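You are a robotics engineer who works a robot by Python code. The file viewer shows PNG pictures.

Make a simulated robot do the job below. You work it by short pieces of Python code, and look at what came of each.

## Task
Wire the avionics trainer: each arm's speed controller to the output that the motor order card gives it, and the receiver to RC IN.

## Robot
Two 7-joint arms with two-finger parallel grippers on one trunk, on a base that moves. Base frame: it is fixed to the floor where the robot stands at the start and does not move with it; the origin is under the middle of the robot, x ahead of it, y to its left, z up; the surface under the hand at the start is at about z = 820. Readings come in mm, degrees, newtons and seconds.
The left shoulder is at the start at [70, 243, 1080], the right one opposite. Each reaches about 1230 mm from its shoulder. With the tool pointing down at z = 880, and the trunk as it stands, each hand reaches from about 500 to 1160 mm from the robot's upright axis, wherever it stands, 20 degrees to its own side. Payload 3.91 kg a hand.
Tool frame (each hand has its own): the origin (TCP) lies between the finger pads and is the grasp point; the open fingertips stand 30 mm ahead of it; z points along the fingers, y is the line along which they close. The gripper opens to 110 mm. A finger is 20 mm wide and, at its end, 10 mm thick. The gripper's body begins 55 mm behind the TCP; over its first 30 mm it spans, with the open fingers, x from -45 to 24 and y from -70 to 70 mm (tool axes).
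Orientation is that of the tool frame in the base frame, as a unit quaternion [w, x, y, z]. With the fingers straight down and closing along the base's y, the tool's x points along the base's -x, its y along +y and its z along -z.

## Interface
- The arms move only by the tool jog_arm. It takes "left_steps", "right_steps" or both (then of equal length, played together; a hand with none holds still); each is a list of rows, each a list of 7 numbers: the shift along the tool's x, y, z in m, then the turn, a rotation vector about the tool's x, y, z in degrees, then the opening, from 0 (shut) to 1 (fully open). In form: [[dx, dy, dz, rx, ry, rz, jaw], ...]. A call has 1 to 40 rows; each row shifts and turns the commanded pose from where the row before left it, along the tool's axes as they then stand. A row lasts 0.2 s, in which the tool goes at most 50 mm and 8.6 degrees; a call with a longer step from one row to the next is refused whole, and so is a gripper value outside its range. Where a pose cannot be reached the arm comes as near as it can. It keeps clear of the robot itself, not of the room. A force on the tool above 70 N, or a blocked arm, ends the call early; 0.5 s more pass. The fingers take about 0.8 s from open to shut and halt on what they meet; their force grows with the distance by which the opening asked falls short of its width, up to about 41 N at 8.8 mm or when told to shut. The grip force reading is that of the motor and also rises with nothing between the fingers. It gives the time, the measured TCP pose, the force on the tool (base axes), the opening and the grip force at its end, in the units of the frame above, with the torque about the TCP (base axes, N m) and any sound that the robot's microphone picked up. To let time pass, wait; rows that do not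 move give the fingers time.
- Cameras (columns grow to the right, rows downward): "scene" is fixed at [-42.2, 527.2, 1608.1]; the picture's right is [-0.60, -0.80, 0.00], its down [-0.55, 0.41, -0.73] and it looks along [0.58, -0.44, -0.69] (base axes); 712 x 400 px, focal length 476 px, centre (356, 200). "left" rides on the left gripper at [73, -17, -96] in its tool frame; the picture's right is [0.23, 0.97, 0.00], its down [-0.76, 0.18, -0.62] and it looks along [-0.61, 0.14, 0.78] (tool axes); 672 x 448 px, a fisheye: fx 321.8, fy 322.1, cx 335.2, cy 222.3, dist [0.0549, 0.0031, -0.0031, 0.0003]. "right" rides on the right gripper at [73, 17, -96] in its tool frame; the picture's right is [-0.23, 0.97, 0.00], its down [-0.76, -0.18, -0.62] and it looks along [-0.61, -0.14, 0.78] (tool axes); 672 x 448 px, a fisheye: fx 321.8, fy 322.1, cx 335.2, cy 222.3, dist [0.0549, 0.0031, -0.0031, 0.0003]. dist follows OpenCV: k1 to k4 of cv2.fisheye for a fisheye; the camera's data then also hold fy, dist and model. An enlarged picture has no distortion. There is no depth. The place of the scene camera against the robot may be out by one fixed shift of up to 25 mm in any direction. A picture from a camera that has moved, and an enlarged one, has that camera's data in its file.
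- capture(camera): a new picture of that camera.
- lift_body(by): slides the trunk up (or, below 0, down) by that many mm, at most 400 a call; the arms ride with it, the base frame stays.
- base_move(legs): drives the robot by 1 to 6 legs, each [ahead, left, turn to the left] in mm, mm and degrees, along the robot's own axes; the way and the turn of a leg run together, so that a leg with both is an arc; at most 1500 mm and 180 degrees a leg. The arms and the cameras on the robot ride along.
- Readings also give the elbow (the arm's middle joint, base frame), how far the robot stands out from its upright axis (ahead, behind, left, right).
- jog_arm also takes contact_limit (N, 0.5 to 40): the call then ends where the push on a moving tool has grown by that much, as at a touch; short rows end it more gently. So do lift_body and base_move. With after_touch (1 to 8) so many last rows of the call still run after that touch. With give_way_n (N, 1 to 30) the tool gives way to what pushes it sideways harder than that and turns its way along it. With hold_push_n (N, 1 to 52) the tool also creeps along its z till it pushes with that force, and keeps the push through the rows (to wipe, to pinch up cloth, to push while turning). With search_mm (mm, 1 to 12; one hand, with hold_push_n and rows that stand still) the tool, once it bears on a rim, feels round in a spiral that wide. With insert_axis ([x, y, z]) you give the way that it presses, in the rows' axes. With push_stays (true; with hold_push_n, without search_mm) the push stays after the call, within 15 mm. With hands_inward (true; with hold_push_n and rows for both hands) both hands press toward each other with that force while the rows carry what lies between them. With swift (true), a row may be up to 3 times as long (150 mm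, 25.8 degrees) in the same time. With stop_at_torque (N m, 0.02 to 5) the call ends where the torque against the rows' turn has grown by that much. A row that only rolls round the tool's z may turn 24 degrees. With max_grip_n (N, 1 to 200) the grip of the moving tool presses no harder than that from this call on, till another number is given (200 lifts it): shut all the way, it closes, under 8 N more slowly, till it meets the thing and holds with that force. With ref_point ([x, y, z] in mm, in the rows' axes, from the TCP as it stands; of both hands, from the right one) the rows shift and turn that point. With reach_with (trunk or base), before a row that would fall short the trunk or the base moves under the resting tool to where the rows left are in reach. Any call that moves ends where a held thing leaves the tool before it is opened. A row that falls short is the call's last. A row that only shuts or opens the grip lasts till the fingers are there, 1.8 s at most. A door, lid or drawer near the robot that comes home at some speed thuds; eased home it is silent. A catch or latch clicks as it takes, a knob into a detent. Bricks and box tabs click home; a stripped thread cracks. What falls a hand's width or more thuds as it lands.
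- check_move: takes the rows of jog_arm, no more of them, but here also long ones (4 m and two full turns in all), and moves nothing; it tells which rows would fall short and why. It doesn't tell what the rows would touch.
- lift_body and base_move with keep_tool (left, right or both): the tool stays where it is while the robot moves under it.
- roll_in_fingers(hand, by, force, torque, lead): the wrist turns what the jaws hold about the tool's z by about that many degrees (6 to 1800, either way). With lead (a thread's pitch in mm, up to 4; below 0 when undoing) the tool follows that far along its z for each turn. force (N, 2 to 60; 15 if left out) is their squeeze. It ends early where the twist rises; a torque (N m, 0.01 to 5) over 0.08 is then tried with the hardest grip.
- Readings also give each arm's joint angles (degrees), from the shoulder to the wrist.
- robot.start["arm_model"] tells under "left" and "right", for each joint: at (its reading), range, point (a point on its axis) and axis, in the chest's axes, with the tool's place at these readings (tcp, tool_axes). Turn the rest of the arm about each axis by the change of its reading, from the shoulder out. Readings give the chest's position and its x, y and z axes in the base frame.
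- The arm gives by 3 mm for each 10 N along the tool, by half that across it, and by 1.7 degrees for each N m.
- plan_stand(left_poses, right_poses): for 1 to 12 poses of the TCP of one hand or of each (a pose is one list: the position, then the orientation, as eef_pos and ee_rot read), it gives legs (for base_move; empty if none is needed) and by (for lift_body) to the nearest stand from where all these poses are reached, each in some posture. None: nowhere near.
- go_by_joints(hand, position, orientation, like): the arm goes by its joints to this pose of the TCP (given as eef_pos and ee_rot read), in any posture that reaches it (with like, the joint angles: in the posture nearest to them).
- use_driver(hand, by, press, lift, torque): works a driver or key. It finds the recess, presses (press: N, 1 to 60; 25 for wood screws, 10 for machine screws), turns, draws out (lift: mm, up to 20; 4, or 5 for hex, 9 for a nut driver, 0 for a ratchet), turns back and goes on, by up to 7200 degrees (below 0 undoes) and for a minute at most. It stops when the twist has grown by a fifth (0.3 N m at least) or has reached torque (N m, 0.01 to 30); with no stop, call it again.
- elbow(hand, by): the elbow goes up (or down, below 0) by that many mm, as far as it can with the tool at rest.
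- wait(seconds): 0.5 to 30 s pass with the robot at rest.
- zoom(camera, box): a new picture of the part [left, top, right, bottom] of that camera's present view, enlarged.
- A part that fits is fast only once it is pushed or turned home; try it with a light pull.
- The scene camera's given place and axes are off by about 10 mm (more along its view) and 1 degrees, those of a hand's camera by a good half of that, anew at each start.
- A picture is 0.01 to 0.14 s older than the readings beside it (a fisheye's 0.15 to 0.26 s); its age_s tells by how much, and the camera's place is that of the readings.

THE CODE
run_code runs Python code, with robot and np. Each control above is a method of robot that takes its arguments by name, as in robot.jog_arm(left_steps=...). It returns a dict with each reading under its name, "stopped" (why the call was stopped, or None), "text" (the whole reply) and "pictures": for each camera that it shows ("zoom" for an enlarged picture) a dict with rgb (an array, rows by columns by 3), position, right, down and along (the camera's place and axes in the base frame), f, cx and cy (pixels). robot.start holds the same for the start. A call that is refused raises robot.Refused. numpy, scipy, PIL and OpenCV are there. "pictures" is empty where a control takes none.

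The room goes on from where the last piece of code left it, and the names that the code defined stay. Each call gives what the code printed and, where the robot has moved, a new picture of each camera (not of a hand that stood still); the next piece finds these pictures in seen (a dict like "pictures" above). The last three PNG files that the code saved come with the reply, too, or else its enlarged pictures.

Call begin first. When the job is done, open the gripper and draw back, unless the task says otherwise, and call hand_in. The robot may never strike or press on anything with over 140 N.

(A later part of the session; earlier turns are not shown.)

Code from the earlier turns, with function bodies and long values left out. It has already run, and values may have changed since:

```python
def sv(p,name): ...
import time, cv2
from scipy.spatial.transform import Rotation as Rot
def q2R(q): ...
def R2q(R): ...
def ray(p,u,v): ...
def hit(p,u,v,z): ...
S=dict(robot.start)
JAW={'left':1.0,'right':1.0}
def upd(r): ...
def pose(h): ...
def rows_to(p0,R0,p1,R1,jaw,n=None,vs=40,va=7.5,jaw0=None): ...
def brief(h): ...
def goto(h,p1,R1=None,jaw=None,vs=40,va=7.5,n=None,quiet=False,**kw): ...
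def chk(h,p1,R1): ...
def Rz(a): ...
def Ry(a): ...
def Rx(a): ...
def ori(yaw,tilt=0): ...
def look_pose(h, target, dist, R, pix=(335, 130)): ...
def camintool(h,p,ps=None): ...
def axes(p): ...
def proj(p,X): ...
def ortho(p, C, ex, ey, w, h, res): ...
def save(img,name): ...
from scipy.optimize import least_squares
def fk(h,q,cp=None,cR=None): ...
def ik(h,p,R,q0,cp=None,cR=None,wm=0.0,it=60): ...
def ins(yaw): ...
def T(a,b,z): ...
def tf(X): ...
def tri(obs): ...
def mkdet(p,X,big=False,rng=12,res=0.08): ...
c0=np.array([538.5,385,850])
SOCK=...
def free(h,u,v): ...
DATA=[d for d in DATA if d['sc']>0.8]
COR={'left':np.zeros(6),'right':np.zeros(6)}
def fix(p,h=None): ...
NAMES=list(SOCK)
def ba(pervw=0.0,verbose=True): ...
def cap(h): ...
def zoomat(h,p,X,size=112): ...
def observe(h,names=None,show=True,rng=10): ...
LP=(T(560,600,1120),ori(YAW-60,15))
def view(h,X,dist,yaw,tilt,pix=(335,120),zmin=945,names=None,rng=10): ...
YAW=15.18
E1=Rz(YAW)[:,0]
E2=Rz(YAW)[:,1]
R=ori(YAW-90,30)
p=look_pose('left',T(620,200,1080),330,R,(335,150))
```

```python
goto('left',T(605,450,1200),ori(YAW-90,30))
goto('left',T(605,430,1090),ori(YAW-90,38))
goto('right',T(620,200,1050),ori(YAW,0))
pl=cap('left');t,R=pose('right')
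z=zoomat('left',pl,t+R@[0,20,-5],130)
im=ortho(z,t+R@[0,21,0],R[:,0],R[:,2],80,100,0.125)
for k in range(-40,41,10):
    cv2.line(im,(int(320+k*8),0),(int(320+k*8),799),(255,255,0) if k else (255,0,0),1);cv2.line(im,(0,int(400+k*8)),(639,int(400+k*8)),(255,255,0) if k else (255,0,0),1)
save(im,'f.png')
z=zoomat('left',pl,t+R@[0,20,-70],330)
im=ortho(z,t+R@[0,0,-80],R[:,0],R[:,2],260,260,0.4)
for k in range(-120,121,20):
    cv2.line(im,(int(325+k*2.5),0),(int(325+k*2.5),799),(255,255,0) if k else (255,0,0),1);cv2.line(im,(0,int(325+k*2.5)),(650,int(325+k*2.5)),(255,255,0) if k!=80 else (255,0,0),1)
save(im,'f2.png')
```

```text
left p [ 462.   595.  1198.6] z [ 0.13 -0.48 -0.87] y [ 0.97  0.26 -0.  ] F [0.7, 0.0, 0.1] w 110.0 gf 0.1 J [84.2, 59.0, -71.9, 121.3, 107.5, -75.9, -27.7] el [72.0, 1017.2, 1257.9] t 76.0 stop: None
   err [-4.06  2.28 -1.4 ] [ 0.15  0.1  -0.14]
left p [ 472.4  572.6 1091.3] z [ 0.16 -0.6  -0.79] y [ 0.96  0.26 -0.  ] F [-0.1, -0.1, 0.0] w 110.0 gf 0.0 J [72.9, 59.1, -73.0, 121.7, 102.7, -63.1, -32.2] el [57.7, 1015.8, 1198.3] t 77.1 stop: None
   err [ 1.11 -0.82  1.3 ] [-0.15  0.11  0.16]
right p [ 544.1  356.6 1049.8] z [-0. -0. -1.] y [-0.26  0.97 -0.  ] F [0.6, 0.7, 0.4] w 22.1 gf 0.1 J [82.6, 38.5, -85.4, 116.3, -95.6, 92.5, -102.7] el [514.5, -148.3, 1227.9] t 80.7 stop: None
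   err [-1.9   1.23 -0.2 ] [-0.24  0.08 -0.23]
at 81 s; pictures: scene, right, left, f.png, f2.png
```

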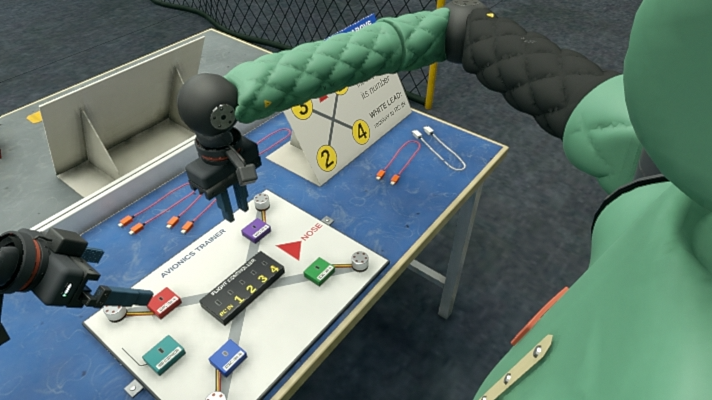

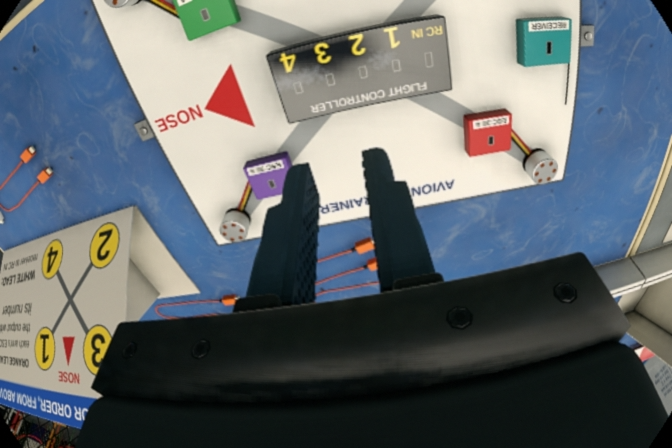

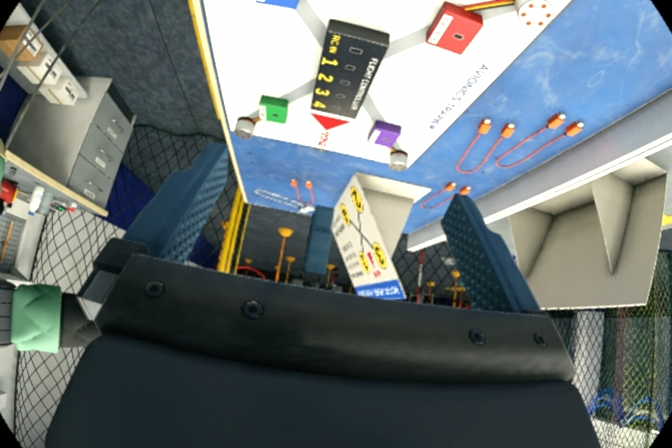

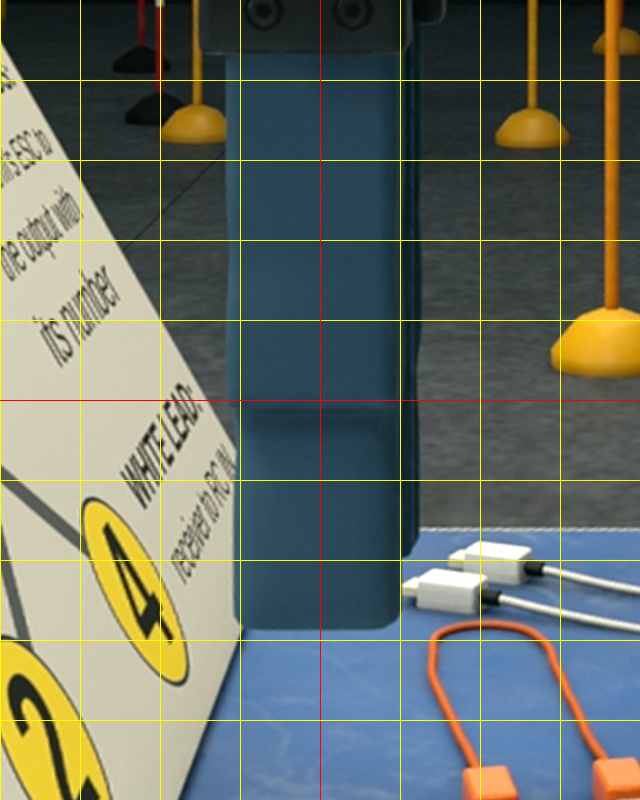

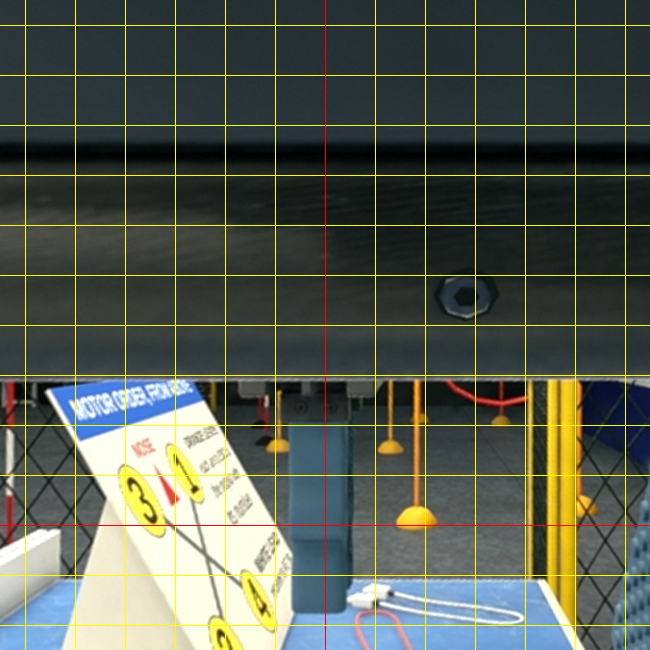

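```python
goto('left',T(605,470,1190),ori(YAW-90,50))
pl=cap('left');t,R=pose('right')
z=zoomat('left',pl,t+R@[0,20,-90],300)
im=ortho(z,t+R@[0,0,-100],R[:,0],R[:,2],280,280,0.4)
for k in range(-140,141,20):
    cv2.line(im,(int(350+k*2.5),0),(int(350+k*2.5),799),(255,255,0) if k else (255,0,0),1);cv2.line(im,(0,int(350+k*2.5)),(700,int(350+k*2.5)),(255,255,0) if k!=100 else (255,0,0),1)
save(im,'f2.png')
```

```text
left p [ 459.4  610.4 1191.2] z [ 0.2  -0.74 -0.64] y [0.97 0.26 0.  ] F [0.6, -0.5, 0.5] w 110.0 gf 0.1 J [73.0, 64.8, -65.2, 120.9, 118.9, -60.6, -40.6] el [11.3, 1028.1, 1218.5] t 82.5 stop: None
   err [-1.42 -1.62  1.2 ] [-0.47 -0.19 -0.06]
at 83 s; pictures: scene, left, f2.png
```

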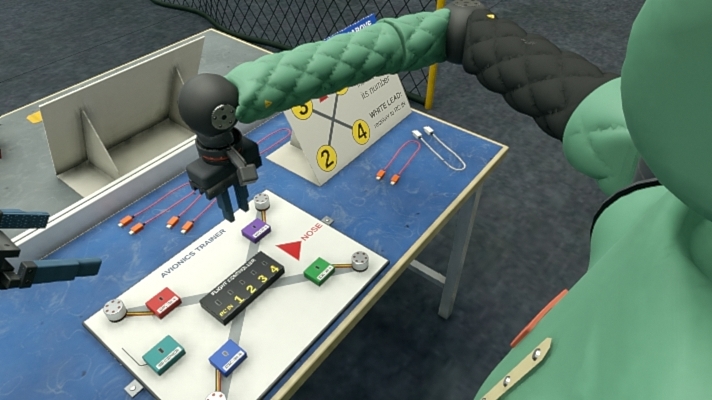

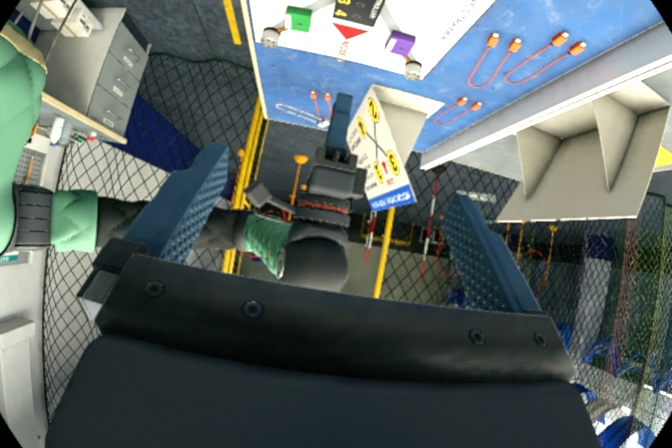

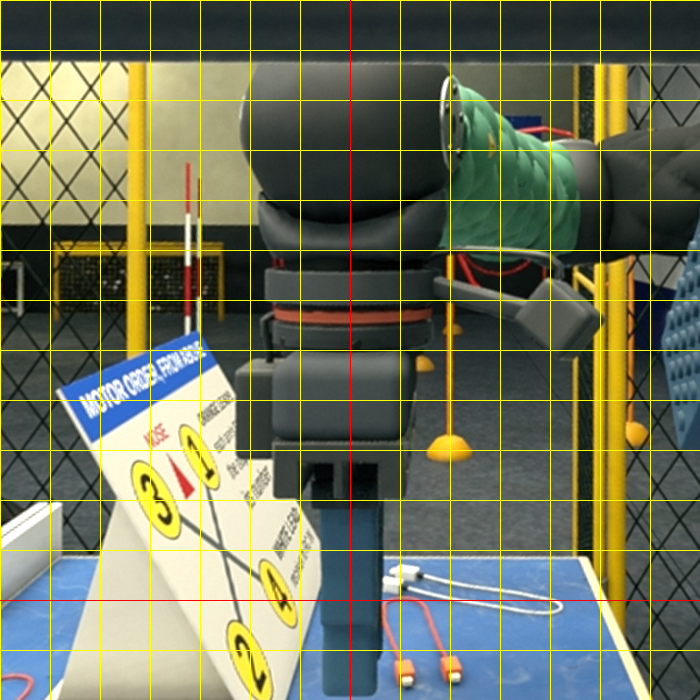

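```python
goto('left',*LP)
goto('right',T(560,-30,1080),ori(YAW-45,0),jaw=0.35)
L4=T(600,-225,825)
R=ori(YAW-90,-20);p=look_pose('right',L4,260,R,(335,100));print(tf(p),chk('right',p,R))
goto('right',p,R)
V1=zoomat('right',cap('right'),L4)
```

```text
left p [ 393.2  723.2 1121.5] z [ 0.19 -0.18 -0.97] y [0.71 0.7  0.01] F [-0.3, -0.3, 0.3] w 110.0 gf 0.1 J [78.8, 72.7, -73.8, 128.1, 91.3, -81.2, -5.3] el [-54.2, 1044.2, 1256.2] t 84.5 stop: None
   err [2.52 1.42 1.5 ] [ 0.29 -0.33 -0.01]
right p [ 547.   118.8 1081.7] z [ 0.  0. -1.] y [0.49 0.87 0.  ] F [-0.1, 0.1, -0.4] w 38.7 gf 0.0 J [82.8, 65.6, -82.6, 126.8, -92.4, 92.0, -74.7] el [378.1, -358.4, 1255.7] t 87.0 stop: None
   err [-1.32  1.12  1.7 ] [ 0.19 -0.17  0.16]
[ 600.6  -276.08  968.77] every row is in reach
right p [ 654.  -110.6  968.4] z [-0.1   0.33 -0.94] y [ 0.96  0.26 -0.01] F [-0.4, -0.9, 0.4] w 38.7 gf 0.0 J [69.0, 81.0, -81.2, 103.8, -76.8, 72.1, -72.3] el [256.0, -443.0, 1251.4] t 89.4 stop: None
   err [ 2.07 -1.42 -0.37] [-0.07  0.36  0.07]
at 89 s; pictures: scene, right, left, 196_zoom.png
```

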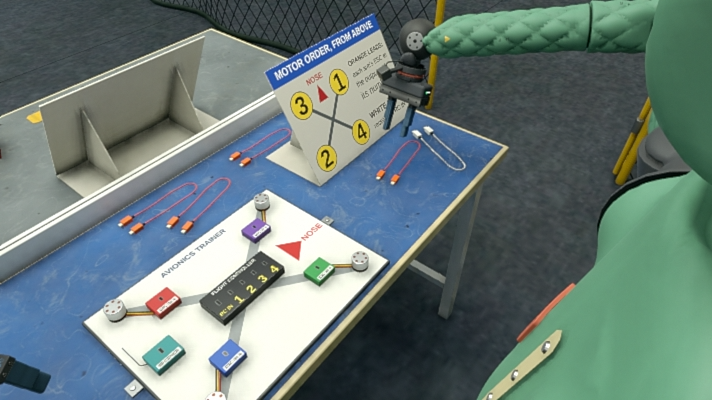

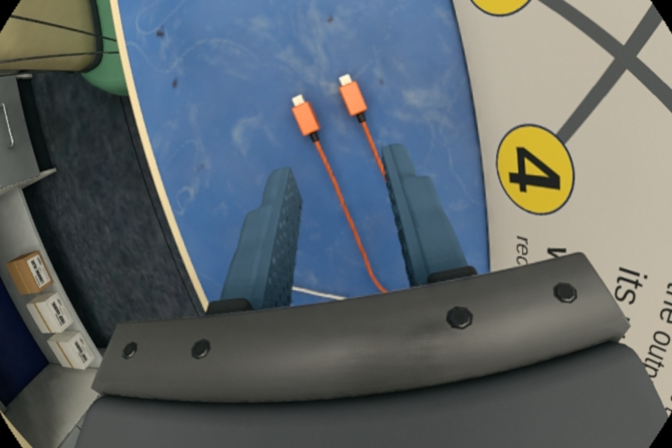

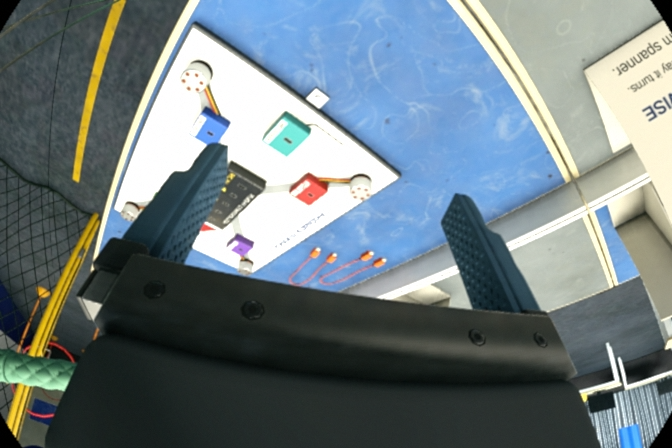

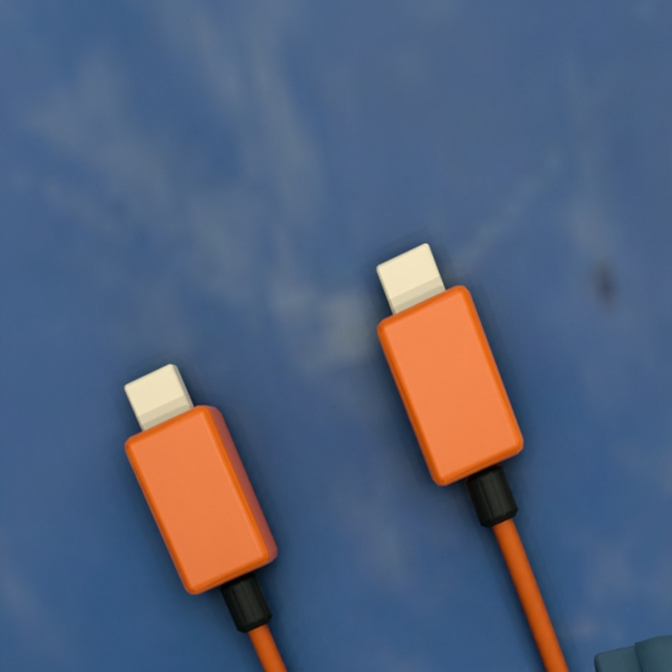

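```python
R=ori(YAW-10,15);p=look_pose('right',L4,250,R,(335,110));print(tf(p),chk('right',p,R))
goto('right',p,R)
V2=zoomat('right',cap('right'),L4)
```

```text
[ 559.15 -216.13  959.41] every row is in reach
right p [596.3 -63.6 958.2] z [ 0.26  0.02 -0.96] y [-0.09  1.   -0.  ] F [0.1, -0.8, 0.4] w 38.7 gf 0.0 J [64.6, 83.2, -79.7, 123.7, -113.7, 69.7, -125.9] el [234.1, -456.9, 1245.6] t 92.9 stop: None
   err [ 0.07 -1.43 -1.21] [ 0.01 -0.3   0.14]
at 93 s; pictures: scene, right, 201_zoom.png
```

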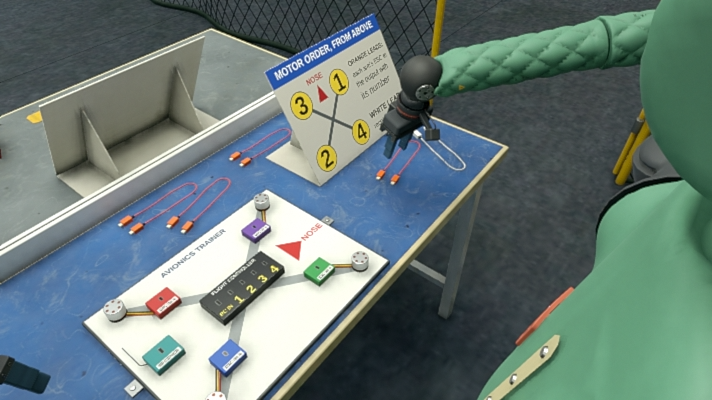

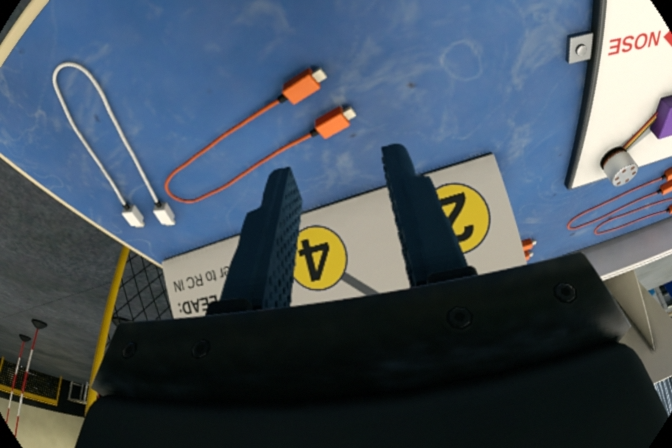

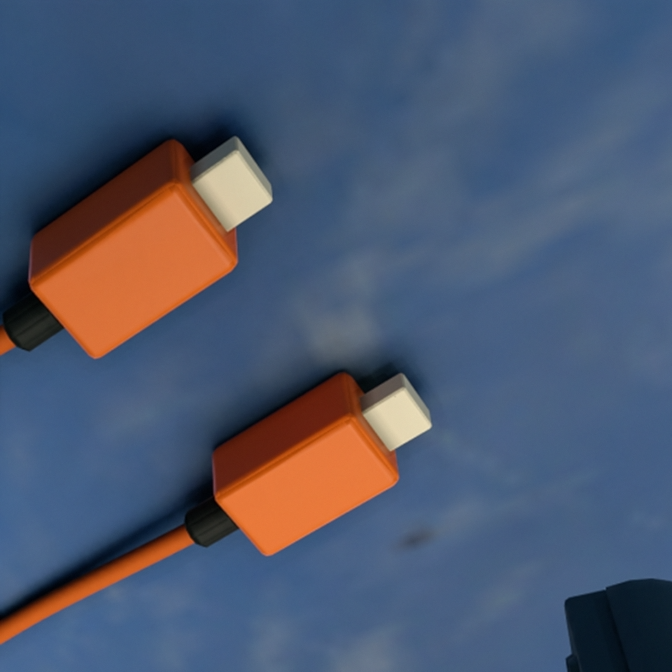

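```python
import itertools
from scipy.ndimage import map_coordinates
DIM={'o':np.array([24,14,10,7,8.2,4.2]),'w':np.array([24,16,10,7,11.2,4.2])}
_sg=np.array(list(itertools.product([-1,1],repeat=3)),float)
_dr=np.array([d for d in itertools.product([0,.5,1],repeat=3) if max(d)==1]);_dr=_dr/np.linalg.norm(_dr,axis=1)[:,None]
SG=np.repeat(_sg,len(_dr),0);DR=np.tile(_dr,(8,1))*SG
def parts(D):
    L,W,H,l,w,h=D
    body=np.array([-L/2,0,0])+SG*(np.array([L,W,H])/2-1.2)+1.2*DR
    tong=np.array([l/2-.25,0,0])+SG*(np.array([l+.5,w,h])/2-.4)+.4*DR
    a=np.linspace(0,2*np.pi,16,endpoint=False)
    rel=np.vstack([np.c_[np.full(16,x),2.75*np.cos(a),2.75*np.sin(a)] for x in(-L,-L-7)])
    return [body,tong,rel]
def hull(uv): return cv2.convexHull(uv.astype(np.float32),returnPoints=False)[:,0]
def inside(poly,pts,m=0): 
    c=poly.astype(np.float32).reshape(-1,1,2);return np.array([cv2.pointPolygonTest(c,(float(a),float(b)),True)>-m for a,b in pts])
def samples(p,X,R,D,srch,occl=(),use=(0,1),step=4):
    ps=parts(D);uv=[proj(p,X+q@R.T) for q in ps];hs=[hull(u) for u in uv]
    if 'g' not in p: p['g']=cv2.GaussianBlur(p['rgb'].astype(np.float32),(0,0),0.9)
    front=(np.array(p['position'])-X)@R[:,0]>0
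    out=[]
    for k in use:
        h=hs[k];cen=uv[k][h].mean(0)
        for i,j in zip(h,np.roll(h,-1)):
            a,b=uv[k][i],uv[k][j];ln=np.linalg.norm(b-a)
            if ln<14: continue
            n=np.array([b[1]-a[1],a[0]-b[0]])/ln
            if n@(a-cen)<0: n=-n
            ts=np.arange(3,ln-3,step)/ln;pts=a+ts[:,None]*(b-a)
            ok=np.ones(len(ts),bool)
            for m in range(3):
                if m!=k and not(k==1 and m==0 and front) and not(k==1 and m==2): ok&=~inside(uv[m][hs[m]],pts,2)
            if k==1 and max(ps[1][i,0],ps[1][j,0])<1: continue
            for o in occl: ok&=~inside(o,pts,3)
            Hh,Ww=p['rgb'].shape[:2];ok&=(pts[:,0]>srch+2)&(pts[:,0]<Ww-srch-3)&(pts[:,1]>srch+2)&(pts[:,1]<Hh-srch-3)
            s=np.arange(-srch-1,srch+1.01,.5)
            for t,c in zip(ts[ok],pts[ok]):
                q=c+s[:,None]*n
                v=np.stack([map_coordinates(p['g'][...,ch],[q[:,1],q[:,0]],order=1) for ch in range(3)],1)
                g=np.linalg.norm(v[4:]-v[:-4],axis=1);ss=s[2:-2]
                m=np.argmax(g*np.exp(-.5*(ss/(srch*1.0))**2))
                while 0<m<len(g)-1 and max(g[m-1],g[m+1])>g[m]: m+=1 if g[m+1]>g[m-1] else -1
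                if m==0 or m==len(g)-1 or g[m]<10: continue
                d=ss[m]+.5*.5*(g[m-1]-g[m+1])/(g[m-1]-2*g[m]+g[m+1]-1e-9)
                out.append((k,i,j,t,*(c+d*n),*n))
    return np.array(out).reshape(-1,8)
def sres(p,X,R,D,sm):
    if not len(sm): return np.zeros(0)
    ps=parts(D);k=sm[:,0].astype(int);i=sm[:,1].astype(int);j=sm[:,2].astype(int);al=np.stack(ps[:2])
    q=al[k,i]*(1-sm[:,3:4])+al[k,j]*sm[:,3:4]
    return ((proj(p,X+q@R.T)-sm[:,4:6])*sm[:,6:8]).sum(1)
def draw(p,X,R,D,im=None,col=(0,255,0),sm=None):
    im=p['rgb'].copy() if im is None else im
    for q in parts(D):
        uv=proj(p,X+q@R.T);cv2.polylines(im,[np.round(uv[hull(uv)]*16).astype(np.int32)],True,col,1,cv2.LINE_AA,4)
    if sm is not None:
        for s in sm: cv2.circle(im,(int(round(s[4])),int(round(s[5]))),1,(255,0,255),-1)
    return im
def flat(a): return Rz(a)
def init_from(p,tip,back,z):
    A=hit(p,*tip,z);B=hit(p,*back,z);a=(A-B)/np.linalg.norm(A-B)
    return A-7*a,np.degrees(np.arctan2(a[1],a[0]))
print(tri([(V1,377,267),(V2,398,388)]),tri([(V1,428,244),(V2,431,425)]),tri([(V1,124,388),(V2,236,150)]))
```

```text
(array([642.57, -49.87, 826.41]), [2.357402925107397, 2.3574029251073987]) (array([649.61, -46.21, 825.92]), [1.9293713489282138, 1.9293713489282185]) (array([606.29, -66.75, 826.29]), [1.8753559296850595, 1.8753559296850433])
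at 93 s; pictures: none, as the robot has not moved
```

```python
upd(robot.wait(seconds=0.7))
V2b=zoomat('right',cap('right'),L4)
print(V2b['position']-V2['position'],V2b['cx']-V2['cx'],V2b['cy']-V2['cy'],cv2.phaseCorrelate(V2['rgb'][...,0].astype(np.float32),V2b['rgb'][...,0].astype(np.float32)))
R=ori(YAW-90,-20);p=look_pose('right',L4,260,R,(335,100));goto('right',p,R);upd(robot.wait(seconds=0.7))
V1b=zoomat('right',cap('right'),L4)
```

```text
[ 0.1  0.1 -0.1] 0.0 0.0 ((11.54959856359153, -2.709826362954459), 0.7511919817889178)
right p [ 651.6 -107.6  968.9] z [-0.09  0.33 -0.94] y [0.96 0.27 0.  ] F [0.3, -0.4, -0.1] w 38.7 gf 0.1 J [64.4, 81.1, -75.8, 104.3, -77.4, 72.9, -71.9] el [252.9, -446.4, 1242.9] t 97.1 stop: None
   err [-0.33  1.58  0.13] [-0.02 -0.02  0.33]
at 98 s; pictures: scene, right, 205_zoom.png, 209_zoom.png
```

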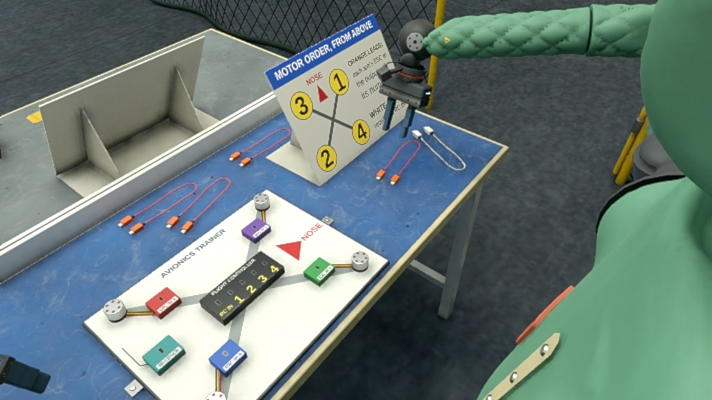

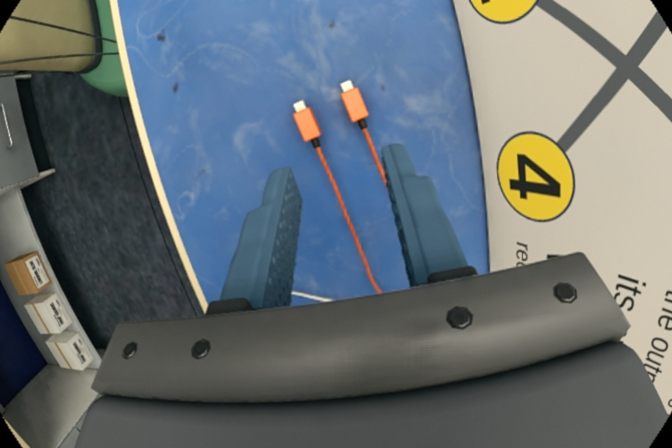

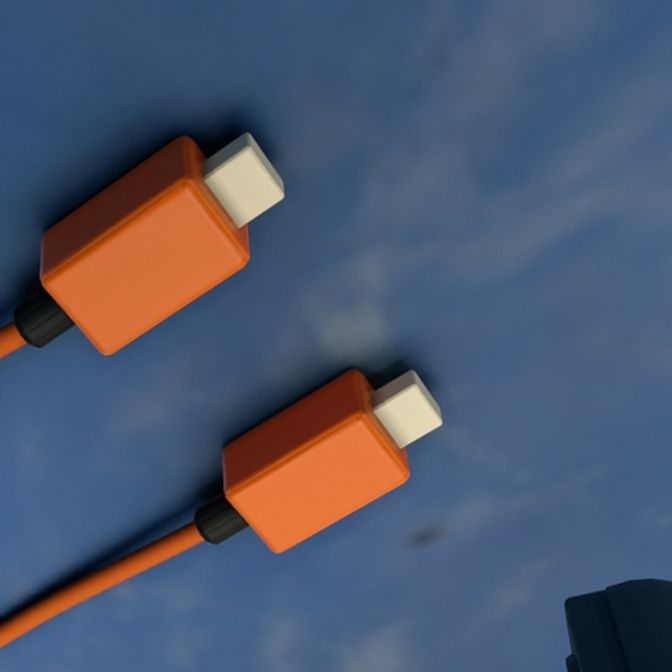

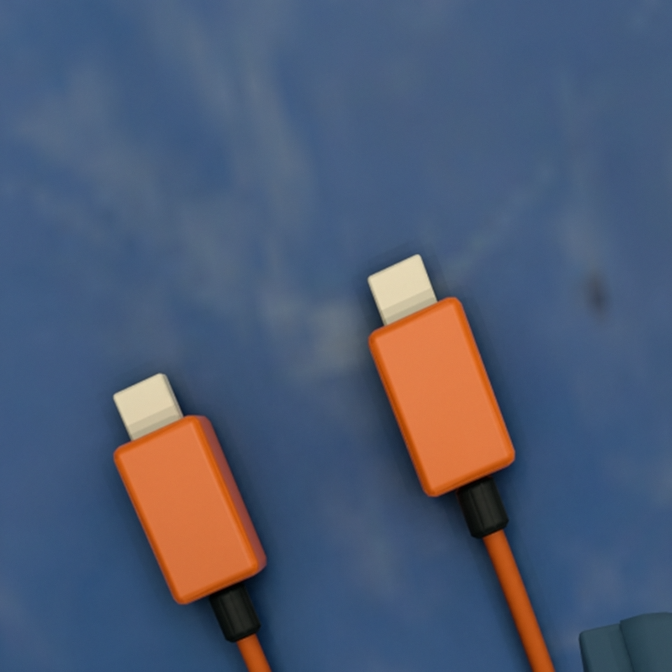

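```python
print(tri([(V1b,368,278),(V2b,409,385)]),tri([(V1b,419,255),(V2b,442,422)]),tri([(V1b,113,397),(V2b,247,147)]))
def shifted(p,d):
    q=dict(p);q['position']=p['position']+d;return q
i1=init_from(V1b,(138,385),(242,640),827);i2=init_from(V1b,(394,266),(490,535),827)
x=np.r_[i1[0][:2],i1[1],i2[0][:2],i2[1],825,DIM['o'],0,0,0]
def unp(x): return [(np.array([x[0],x[1],x[6]]),Rz(x[2])),(np.array([x[3],x[4],x[6]]),Rz(x[5]))],x[7:13],[V1b,shifted(V2b,x[13:16])]
for v in(V1b,V2b): v['g']=cv2.GaussianBlur(v['rgb'].astype(np.float32),(0,0),0.9)
for srch in(22,16,10,6,4,3):
    pl_,D,vs=unp(x);sms=[[samples(v,X,R,D,srch) for X,R in pl_] for v in vs]
    def f(x):
        pl_,D,vs=unp(x)
        return np.r_[np.concatenate([sres(v,X,R,D,sms[a][b]) for a,v in enumerate(vs) for b,(X,R) in enumerate(pl_)]),x[13:16]*2,(D-DIM['o'])*.5]
    s=least_squares(f,x,loss='soft_l1',f_scale=max(.7,srch/6));x=s.x;print(srch,x,np.median(abs(s.fun)))
pl_,D,vs=unp(x);ims=[]
for a,v in enumerate(vs):
    im=None
    for b,(X,R) in enumerate(pl_): im=draw(v,X,R,D,im)
    ims.append(im)
save(np.hstack(ims),'fit.png')
```

```text
(array([641.81, -49.78, 826.79]), [0.8114429842687735, 0.8114429842687584]) (array([648.79, -46.1 , 826.36]), [0.3979490952364645, 0.39794909523644983]) (array([605.6 , -66.72, 826.99]), [0.37531164686323676, 0.37531164686323015])
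22 [612.08 -70.69 115.33 648.25 -53.57 115.37 825.52  23.89  13.94  11.39   7.07   7.95   3.7   -0.13   0.83   0.74] 0.1983386126289587
16 [612.07 -70.71 115.39 648.24 -53.58 115.42 825.53  23.88  13.94  11.41   7.08   7.96   3.81  -0.13   0.82   0.76] 0.17514748225568516
10 [612.07 -70.71 115.42 648.24 -53.58 115.45 825.58  23.88  13.94  11.41   7.06   7.95   3.97  -0.11   0.83   0.8 ] 0.1681025391294904
6 [612.08 -70.71 115.42 648.24 -53.58 115.45 825.64  23.88  13.94  11.41   7.06   7.95   3.96  -0.08   0.82   0.82] 0.1658604018210485
4 [612.09 -70.7  115.42 648.24 -53.57 115.45 825.67  23.88  13.94  11.4    7.05   7.95   3.95  -0.06   0.82   0.83] 0.16519355047397635
3 [612.09 -70.7  115.42 648.24 -53.57 115.45 825.67  23.88  13.94  11.4    7.05   7.95   3.95  -0.06   0.82   0.83] 0.16331884312006373
at 98 s; pictures: fit.png
```

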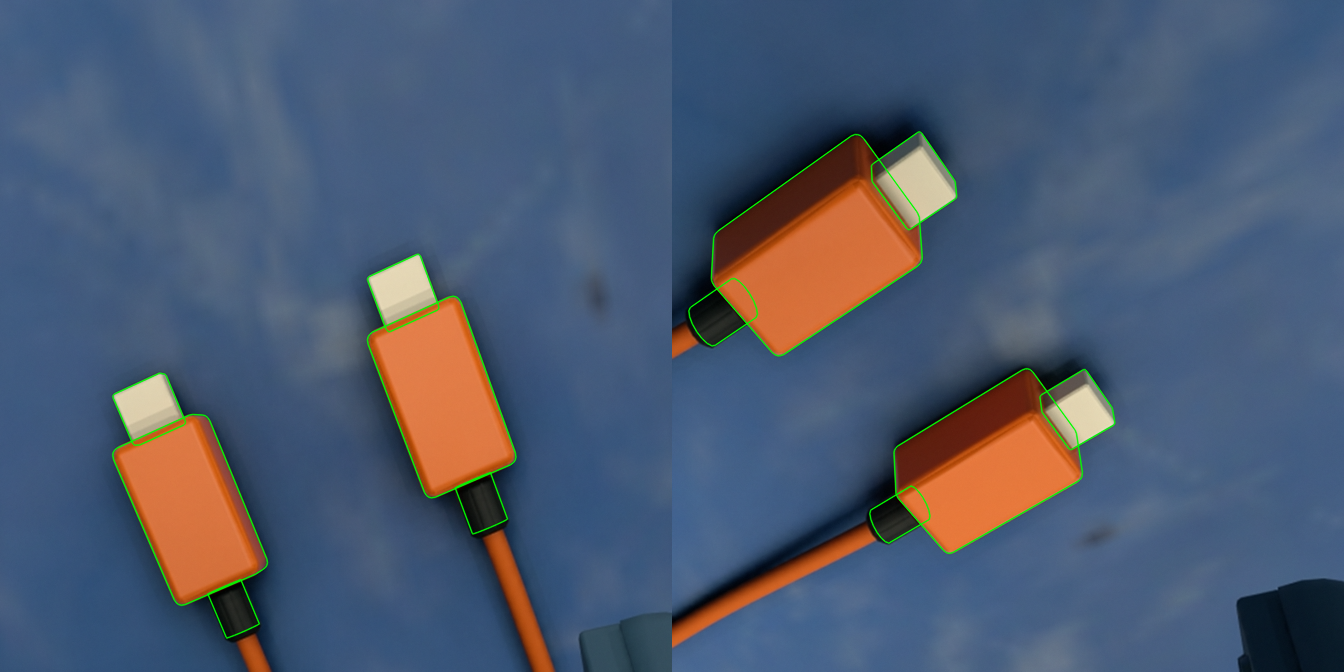

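```python
DIM['o']=np.array([24,14,11.5,7,8,4.]);DIM['w']=np.array([24,17,11.5,7,11,4.])
MNT={}
for h in('left','right'):
    vs={d['t']:d for d in DATA if d['h']==h}.values()
    tt=np.array([d['tcp'][1].T@(d['pos']-d['tcp'][0]) for d in vs]);RR=Rot.from_matrix([d['tcp'][1].T@d['A'] for d in vs])
    print(h,tt.mean(0),tt.std(0),np.degrees((RR*RR.mean().inv()).as_rotvec()).std(0))
    MNT[h]=(np.array([73,-17 if h=='left' else 17,-96.]),RR.mean().as_matrix())
print(np.array2string(MNT['left'][1],precision=4));print(np.array2string(MNT['right'][1],precision=4))
def mount(h):
    t,A=MNT[h];return t+A@COR[h][:3],A@Rot.from_rotvec(np.radians(COR[h][3:])).as_matrix()
def intool(p):
    q=dict(p);t,A=mount(p['cam']);q['position']=t;q['right'],q['down'],q['along']=A[:,0],A[:,1],A[:,2];return q
def toolpose(p):
    t,A=mount(p['cam']);R=axes(p)@A.T;return p['position']-R@t,R
def Rtp(th):
    s,c=np.sin(np.radians(th)),np.cos(np.radians(th));return np.array([[s,0,c],[0,-1,0],[c,0,-s]]).T
TH=35;G_R=Rtp(TH);G_X=32.5*G_R[:,0]-20.75*G_R[:,2]
def tool_for(X,R,gx,gR):
    Rt=R@gR.T;return X-Rt@gx,Rt
X4,R4=pl_[0];X4=X4.copy();X4[2]=825.75
p,R=tool_for(X4,R4,G_X,G_R);print(tf(p),R,G_X)
print(chk('right',p+[0,0,40],R))
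goto('right',p+[0,0,110],R,jaw=0.3)
goto('right',p+[0,0,35],R,vs=20)
upd(robot.wait(seconds=0.7))
pc=cap('right');z=zoomat('right',pc,X4-10*R4[:,0],130)
def fingers(w):
    return [np.array([[x,s*y,zz] for x in(-10.25,10.25) for y in(w/2,w/2+10) for zz in(-40,29)]) for s in(-1,1)]
def drawf(q,w,im):
    for F in fingers(w):
        uv=proj(q,F)
        for i in range(8):
            for b in(1,2,4):
                if not i&b: cv2.line(im,tuple(np.round(uv[i]).astype(int)),tuple(np.round(uv[i|b]).astype(int)),(255,255,0),1,cv2.LINE_AA)
    return im
save(drawf(intool(z),S['right_gripper_width'],draw(z,X4,R4,DIM['o'])),'fit.png')
```

```text
left [ 72.16 -17.01 -95.32] [0.95 0.72 0.48] [0.06 0.09 0.06]
right [ 71.89  15.58 -95.41] [1.   0.93 0.83] [0.05 0.08 0.06]
[[ 0.2273 -0.7614 -0.6071]
 [ 0.9738  0.1781  0.1413]
 [ 0.0005 -0.6233  0.7819]]
[[-0.2274 -0.7622 -0.6062]
 [ 0.9738 -0.1779 -0.1415]
 [ 0.     -0.6225  0.7826]]
[ 578.  -260.5  846.5] [[-0.25  0.9  -0.35]
 [ 0.52  0.43  0.74]
 [ 0.82  0.   -0.57]] [ 1.64  0.   38.52]
every row is in reach
right p [ 626.8 -101.   955. ] z [-0.34  0.75 -0.57] y [0.91 0.42 0.  ] F [0.6, 0.3, 0.3] w 32.7 gf 0.1 J [55.5, 80.1, -73.5, 94.4, -40.1, 76.6, -102.1] el [251.3, -440.8, 1222.8] t 99.2 stop: None
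   err [ 0.76 -0.94 -1.5 ] [ 0.19  0.08 -0.73]
right p [625.3 -99.1 883.3] z [-0.36  0.74 -0.57] y [0.9  0.44 0.  ] F [0.4, 0.3, 0.4] w 32.7 gf 0.1 J [53.0, 76.9, -76.9, 90.4, -40.7, 74.4, -107.9] el [268.5, -429.2, 1197.9] t 100.5 stop: None
   err [-0.74  0.96  1.8 ] [-0.04 -0.03  0.45]
at 101 s; pictures: scene, right, fit.png
```

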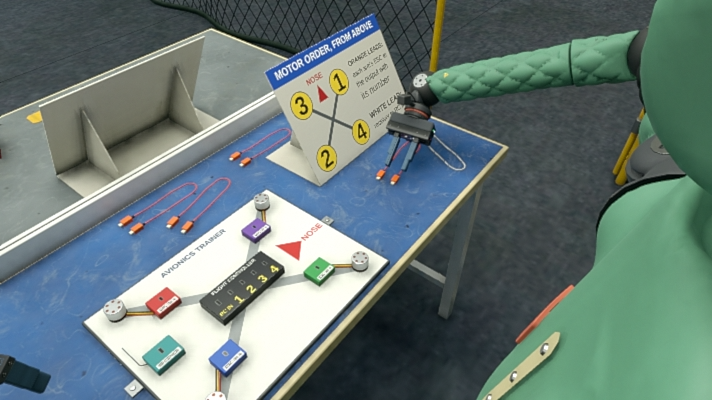

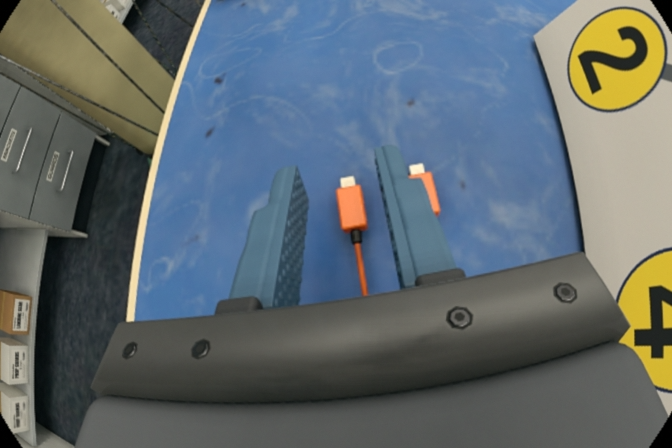

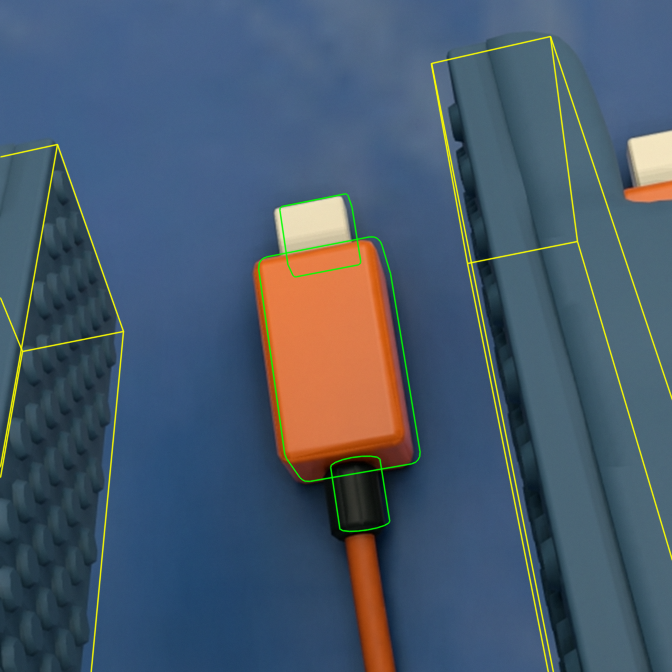

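```python
def fitplug(views,X0,R0,D,st=(3,3,3),sr=(3,3,3),occl=None,sched=(20,12,8,5,3),use=(0,1),init=None,verbose=True):
    # priors (mm, deg) along/about the plug's own axes
    sg=np.r_[st,sr].astype(float);x=np.zeros(6) if init is None else np.array(init,float)
    def unp(x): return X0+R0@x[:3],R0@Rot.from_rotvec(np.radians(x[3:])).as_matrix()
    for srch in sched:
        X,R=unp(x);sms=[samples(v,X,R,D,srch,occl[a] if occl else (),use) for a,v in enumerate(views)]
        sc=max(.5,srch/6)
        def f(x):
            X,R=unp(x);r=np.concatenate([sres(v,X,R,D,sms[a]) for a,v in enumerate(views)])
            r=np.sign(r)*sc*np.sqrt(np.log1p((r/sc)**2))
            return np.r_[r/1.5,x/sg]
        s=least_squares(f,x);x=s.x
    X,R=unp(x);r=np.concatenate([sres(v,X,R,D,sms[a]) for a,v in enumerate(views)])
    if verbose: print('fit dx',x,'sd',np.sqrt(np.diag(np.linalg.inv(s.jac.T@s.jac))),'n',[len(m) for m in sms],'med %.2f'%np.median(abs(r)))
    return X,R,sms
def focc(q,w,near=None):
    out=[]
    for F in fingers(w):
        uv=proj(q,F);out.append(uv[hull(uv)])
    return out
def rel(h,dw=(0,0,0),rw=(0,0,0),jaw=None,n=None,still=0,about=None,**kw):
    # relative move: shift dw and rotation vector rw (deg), both in base axes; about = point in tool axes that is to be shifted by dw
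    p0,R0=pose(h);R1=Rot.from_rotvec(np.radians(rw)).as_matrix()@R0;p1=p0+np.array(dw,float)
    if about is not None: p1=p1+R0@about-R1@about
    if jaw is not None: JAW[h]=jaw
    rows=rows_to(p0,R0,p1,R1,JAW[h],n=n,vs=12,va=3)+[[0,0,0,0,0,0,JAW[h]]]*still
    return upd(robot.jog_arm(**{h+'_steps':rows},**kw))
def settle(t=0.7): return upd(robot.wait(seconds=t))
def tablefit(h,X,R,D,size=130,name='fit.png'):
    z=zoomat(h,cap(h),X-10*R[:,0],size)
    Xf,Rf,sm=fitplug([z],X,R,D,st=(5,5,2),sr=(.5,.5,5),occl=[focc(intool(z),S[h+'_gripper_width'])])
    save(drawf(intool(z),S[h+'_gripper_width'],draw(z,Xf,Rf,D,sm=sm[0])),name)
    t,Rt=toolpose(z);p,Rg=tool_for(Xf,Rf,G_X,G_R)
    d=p-t;rv=np.degrees(Rot.from_matrix(Rg@Rt.T).as_rotvec())
    print('plug',tf(Xf),'move needed',d,rv)
    return Xf,Rf,d,rv
Xf,Rf,d,rv=tablefit('right',X4,R4,DIM['o'])
rel('right',d+[0,0,8],rv);settle();brief('right')
Xf,Rf,d,rv=tablefit('right',Xf,Rf,DIM['o'])
```

```text
fit dx [-0.24  0.68  0.25  0.   -0.09 -0.09] sd [0.12 0.04 0.33 0.29 0.43 0.13] n [151] med 0.11
plug [ 571.59 -228.87  826.  ] move needed [ -0.44   0.42 -35.79] [ 0.07  0.14 -0.59]
right p [625.1 -99.  854.6] z [-0.35  0.74 -0.57] y [ 0.9   0.43 -0.  ] F [0.7, -0.3, -0.9] w 32.7 gf 0.1 J [51.2, 75.7, -77.1, 88.8, -40.7, 73.0, -109.2] el [271.3, -428.8, 1185.9] t 102.8 stop: None
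fit dx [ 0.87  0.22 -0.82 -0.02 -0.06  0.07] sd [0.1  0.03 0.23 0.25 0.38 0.1 ] n [178] med 0.09
plug [ 571.22 -228.05  825.18] move needed [-0.15  0.41 -8.2 ] [ 0.2  -0.21  0.12]
at 103 s; pictures: scene, right, fit.png
```

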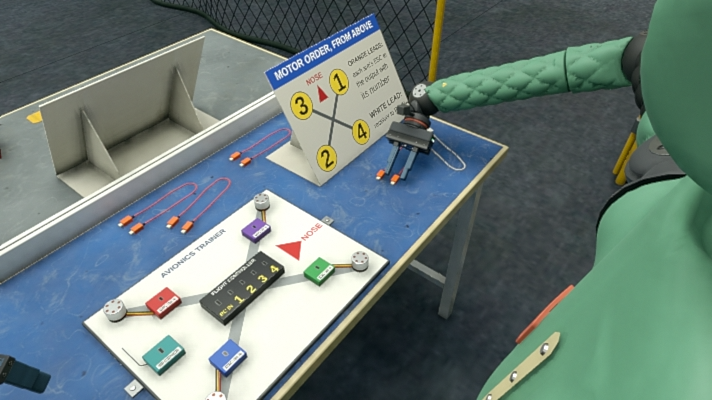

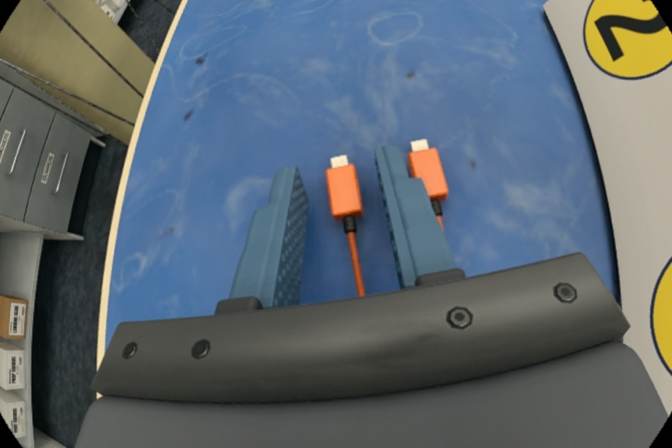

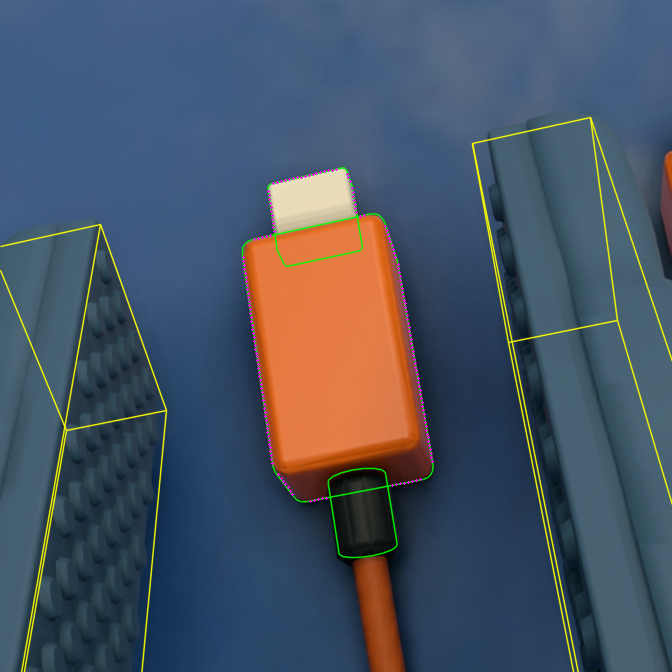

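```python
r=rel('right',d+[0,0,-3],rv,n=12,contact_limit=3.0);print(r['stopped']);settle();brief('right')
Xf,Rf,d,rv=tablefit('right',Xf,Rf,DIM['o'])
```

```text
stopped in row 12 (right hand): the force on the tool changed by as much as was asked; the commanded pose now lies on the row's line, as far along as the tool got
right p [624.3 -97.7 844.6] z [-0.35  0.74 -0.57] y [ 0.9   0.43 -0.  ] F [-0.5, 0.4, 0.3] w 32.7 gf 0.2 J [50.5, 75.2, -77.1, 88.3, -40.8, 72.6, -109.7] el [275.5, -425.1, 1181.7] t 106.6 stop: None
fit dx [-1.16  0.27 -0.5  -0.11  0.06 -0.1 ] sd [0.09 0.03 0.2  0.24 0.36 0.1 ] n [187] med 0.07
plug [ 571.16 -229.24  824.68] move needed [ 0.09 -1.89  1.07] [ 0.25 -0.14  0.11]
at 107 s; pictures: scene, right, fit.png
```

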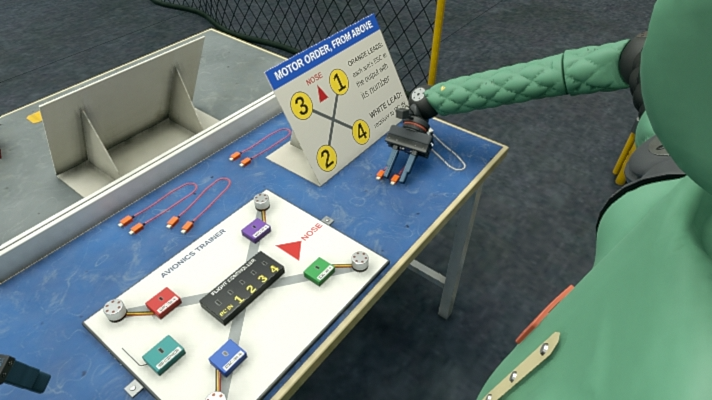

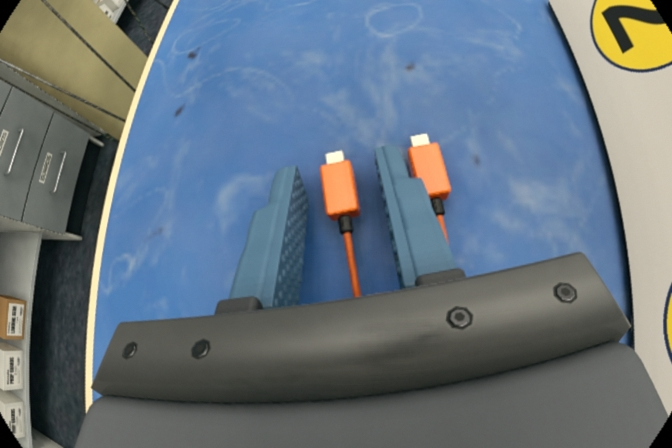

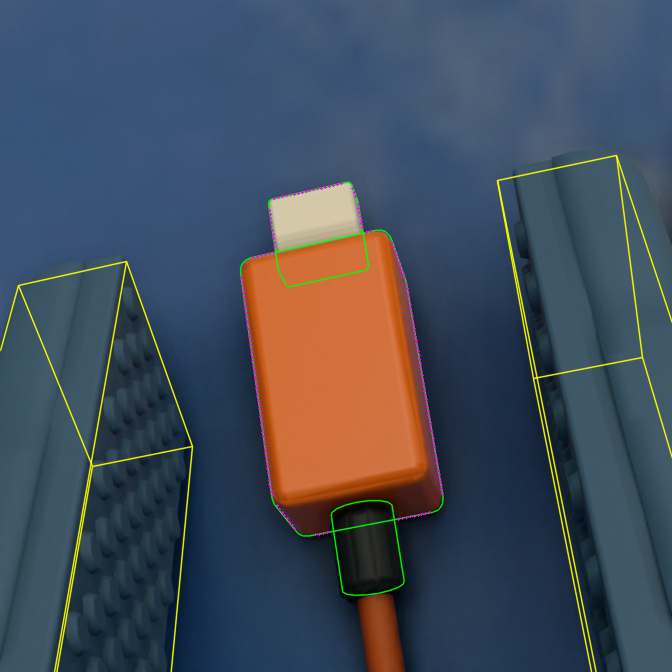

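```python
rel('right',d,rv,n=2);settle(0.5)
Xf,Rf,d,rv=tablefit('right',Xf,Rf,DIM['o'])
def jaws(h,vals,**kw):
    JAW[h]=vals[-1];return upd(robot.jog_arm(**{h+'_steps':[[0,0,0,0,0,0,float(v)] for v in vals]},**kw))
jaws('right',[0.24,0.19,0.15,0.11,0.07,0,0,0]);brief('right')
rel('right',[0,0,25]);settle();brief('right')
GR={}
def handfit(h,gx,gR,D,st=(3,1,3),sr=(1,4,1),name='hand.png',sched=(20,12,8,5,3),z=None):
    if z is None:
        p=cap(h);t,Rt=toolpose(p);z=zoomat(h,p,t+Rt@(gx-5*gR[:,0]),112)
    q=intool(z);w=S[h+'_gripper_width']+1
    X,R,sm=fitplug([q],gx,gR,D,st=st,sr=sr,occl=[focc(q,w)],sched=sched)
    save(drawf(q,w,draw(q,X,R,D,sm=sm[0])),name)
    print('in tool',X,'a',np.array2string(R[:,0],precision=3),'theta %.1f'%np.degrees(np.arctan2(R[0,0],R[2,0])))
    return X,R
GR['right']=handfit('right',G_X,G_R,DIM['o'])
```

```text
fit dx [ 0.47 -0.98  0.35  0.09 -0.08  0.02] sd [0.1  0.03 0.21 0.24 0.35 0.1 ] n [186] med 0.09
plug [ 572.04 -228.6   825.03] move needed [ 0.82  0.56 -0.3 ] [-0.25  0.09 -0.36]
right p [624.6 -98.9 847.4] z [-0.36  0.74 -0.57] y [0.9  0.43 0.  ] F [1.2, 0.5, 0.2] w 12.6 gf 41.1 J [50.4, 75.3, -76.9, 88.2, -40.6, 73.1, -110.4] el [273.5, -426.3, 1182.9] t 110.5 stop: None
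right p [ 623.9 -100.1  871.7] z [-0.35  0.74 -0.57] y [0.9  0.43 0.  ] F [1.1, 0.2, 0.0] w 12.6 gf 41.0 J [51.3, 76.5, -75.9, 89.9, -40.6, 73.9, -108.7] el [268.8, -431.5, 1191.0] t 112.2 stop: None
fit dx [ 0.5  -0.65 -0.36  0.1   0.46 -0.07] sd [0.14 0.04 0.27 0.42 0.48 0.15] n [93] med 0.10
in tool [ 1.63  0.65 39.14] a [0.567 0.001 0.824] theta 34.5
at 112 s; pictures: scene, right, fit.png, hand.png
```

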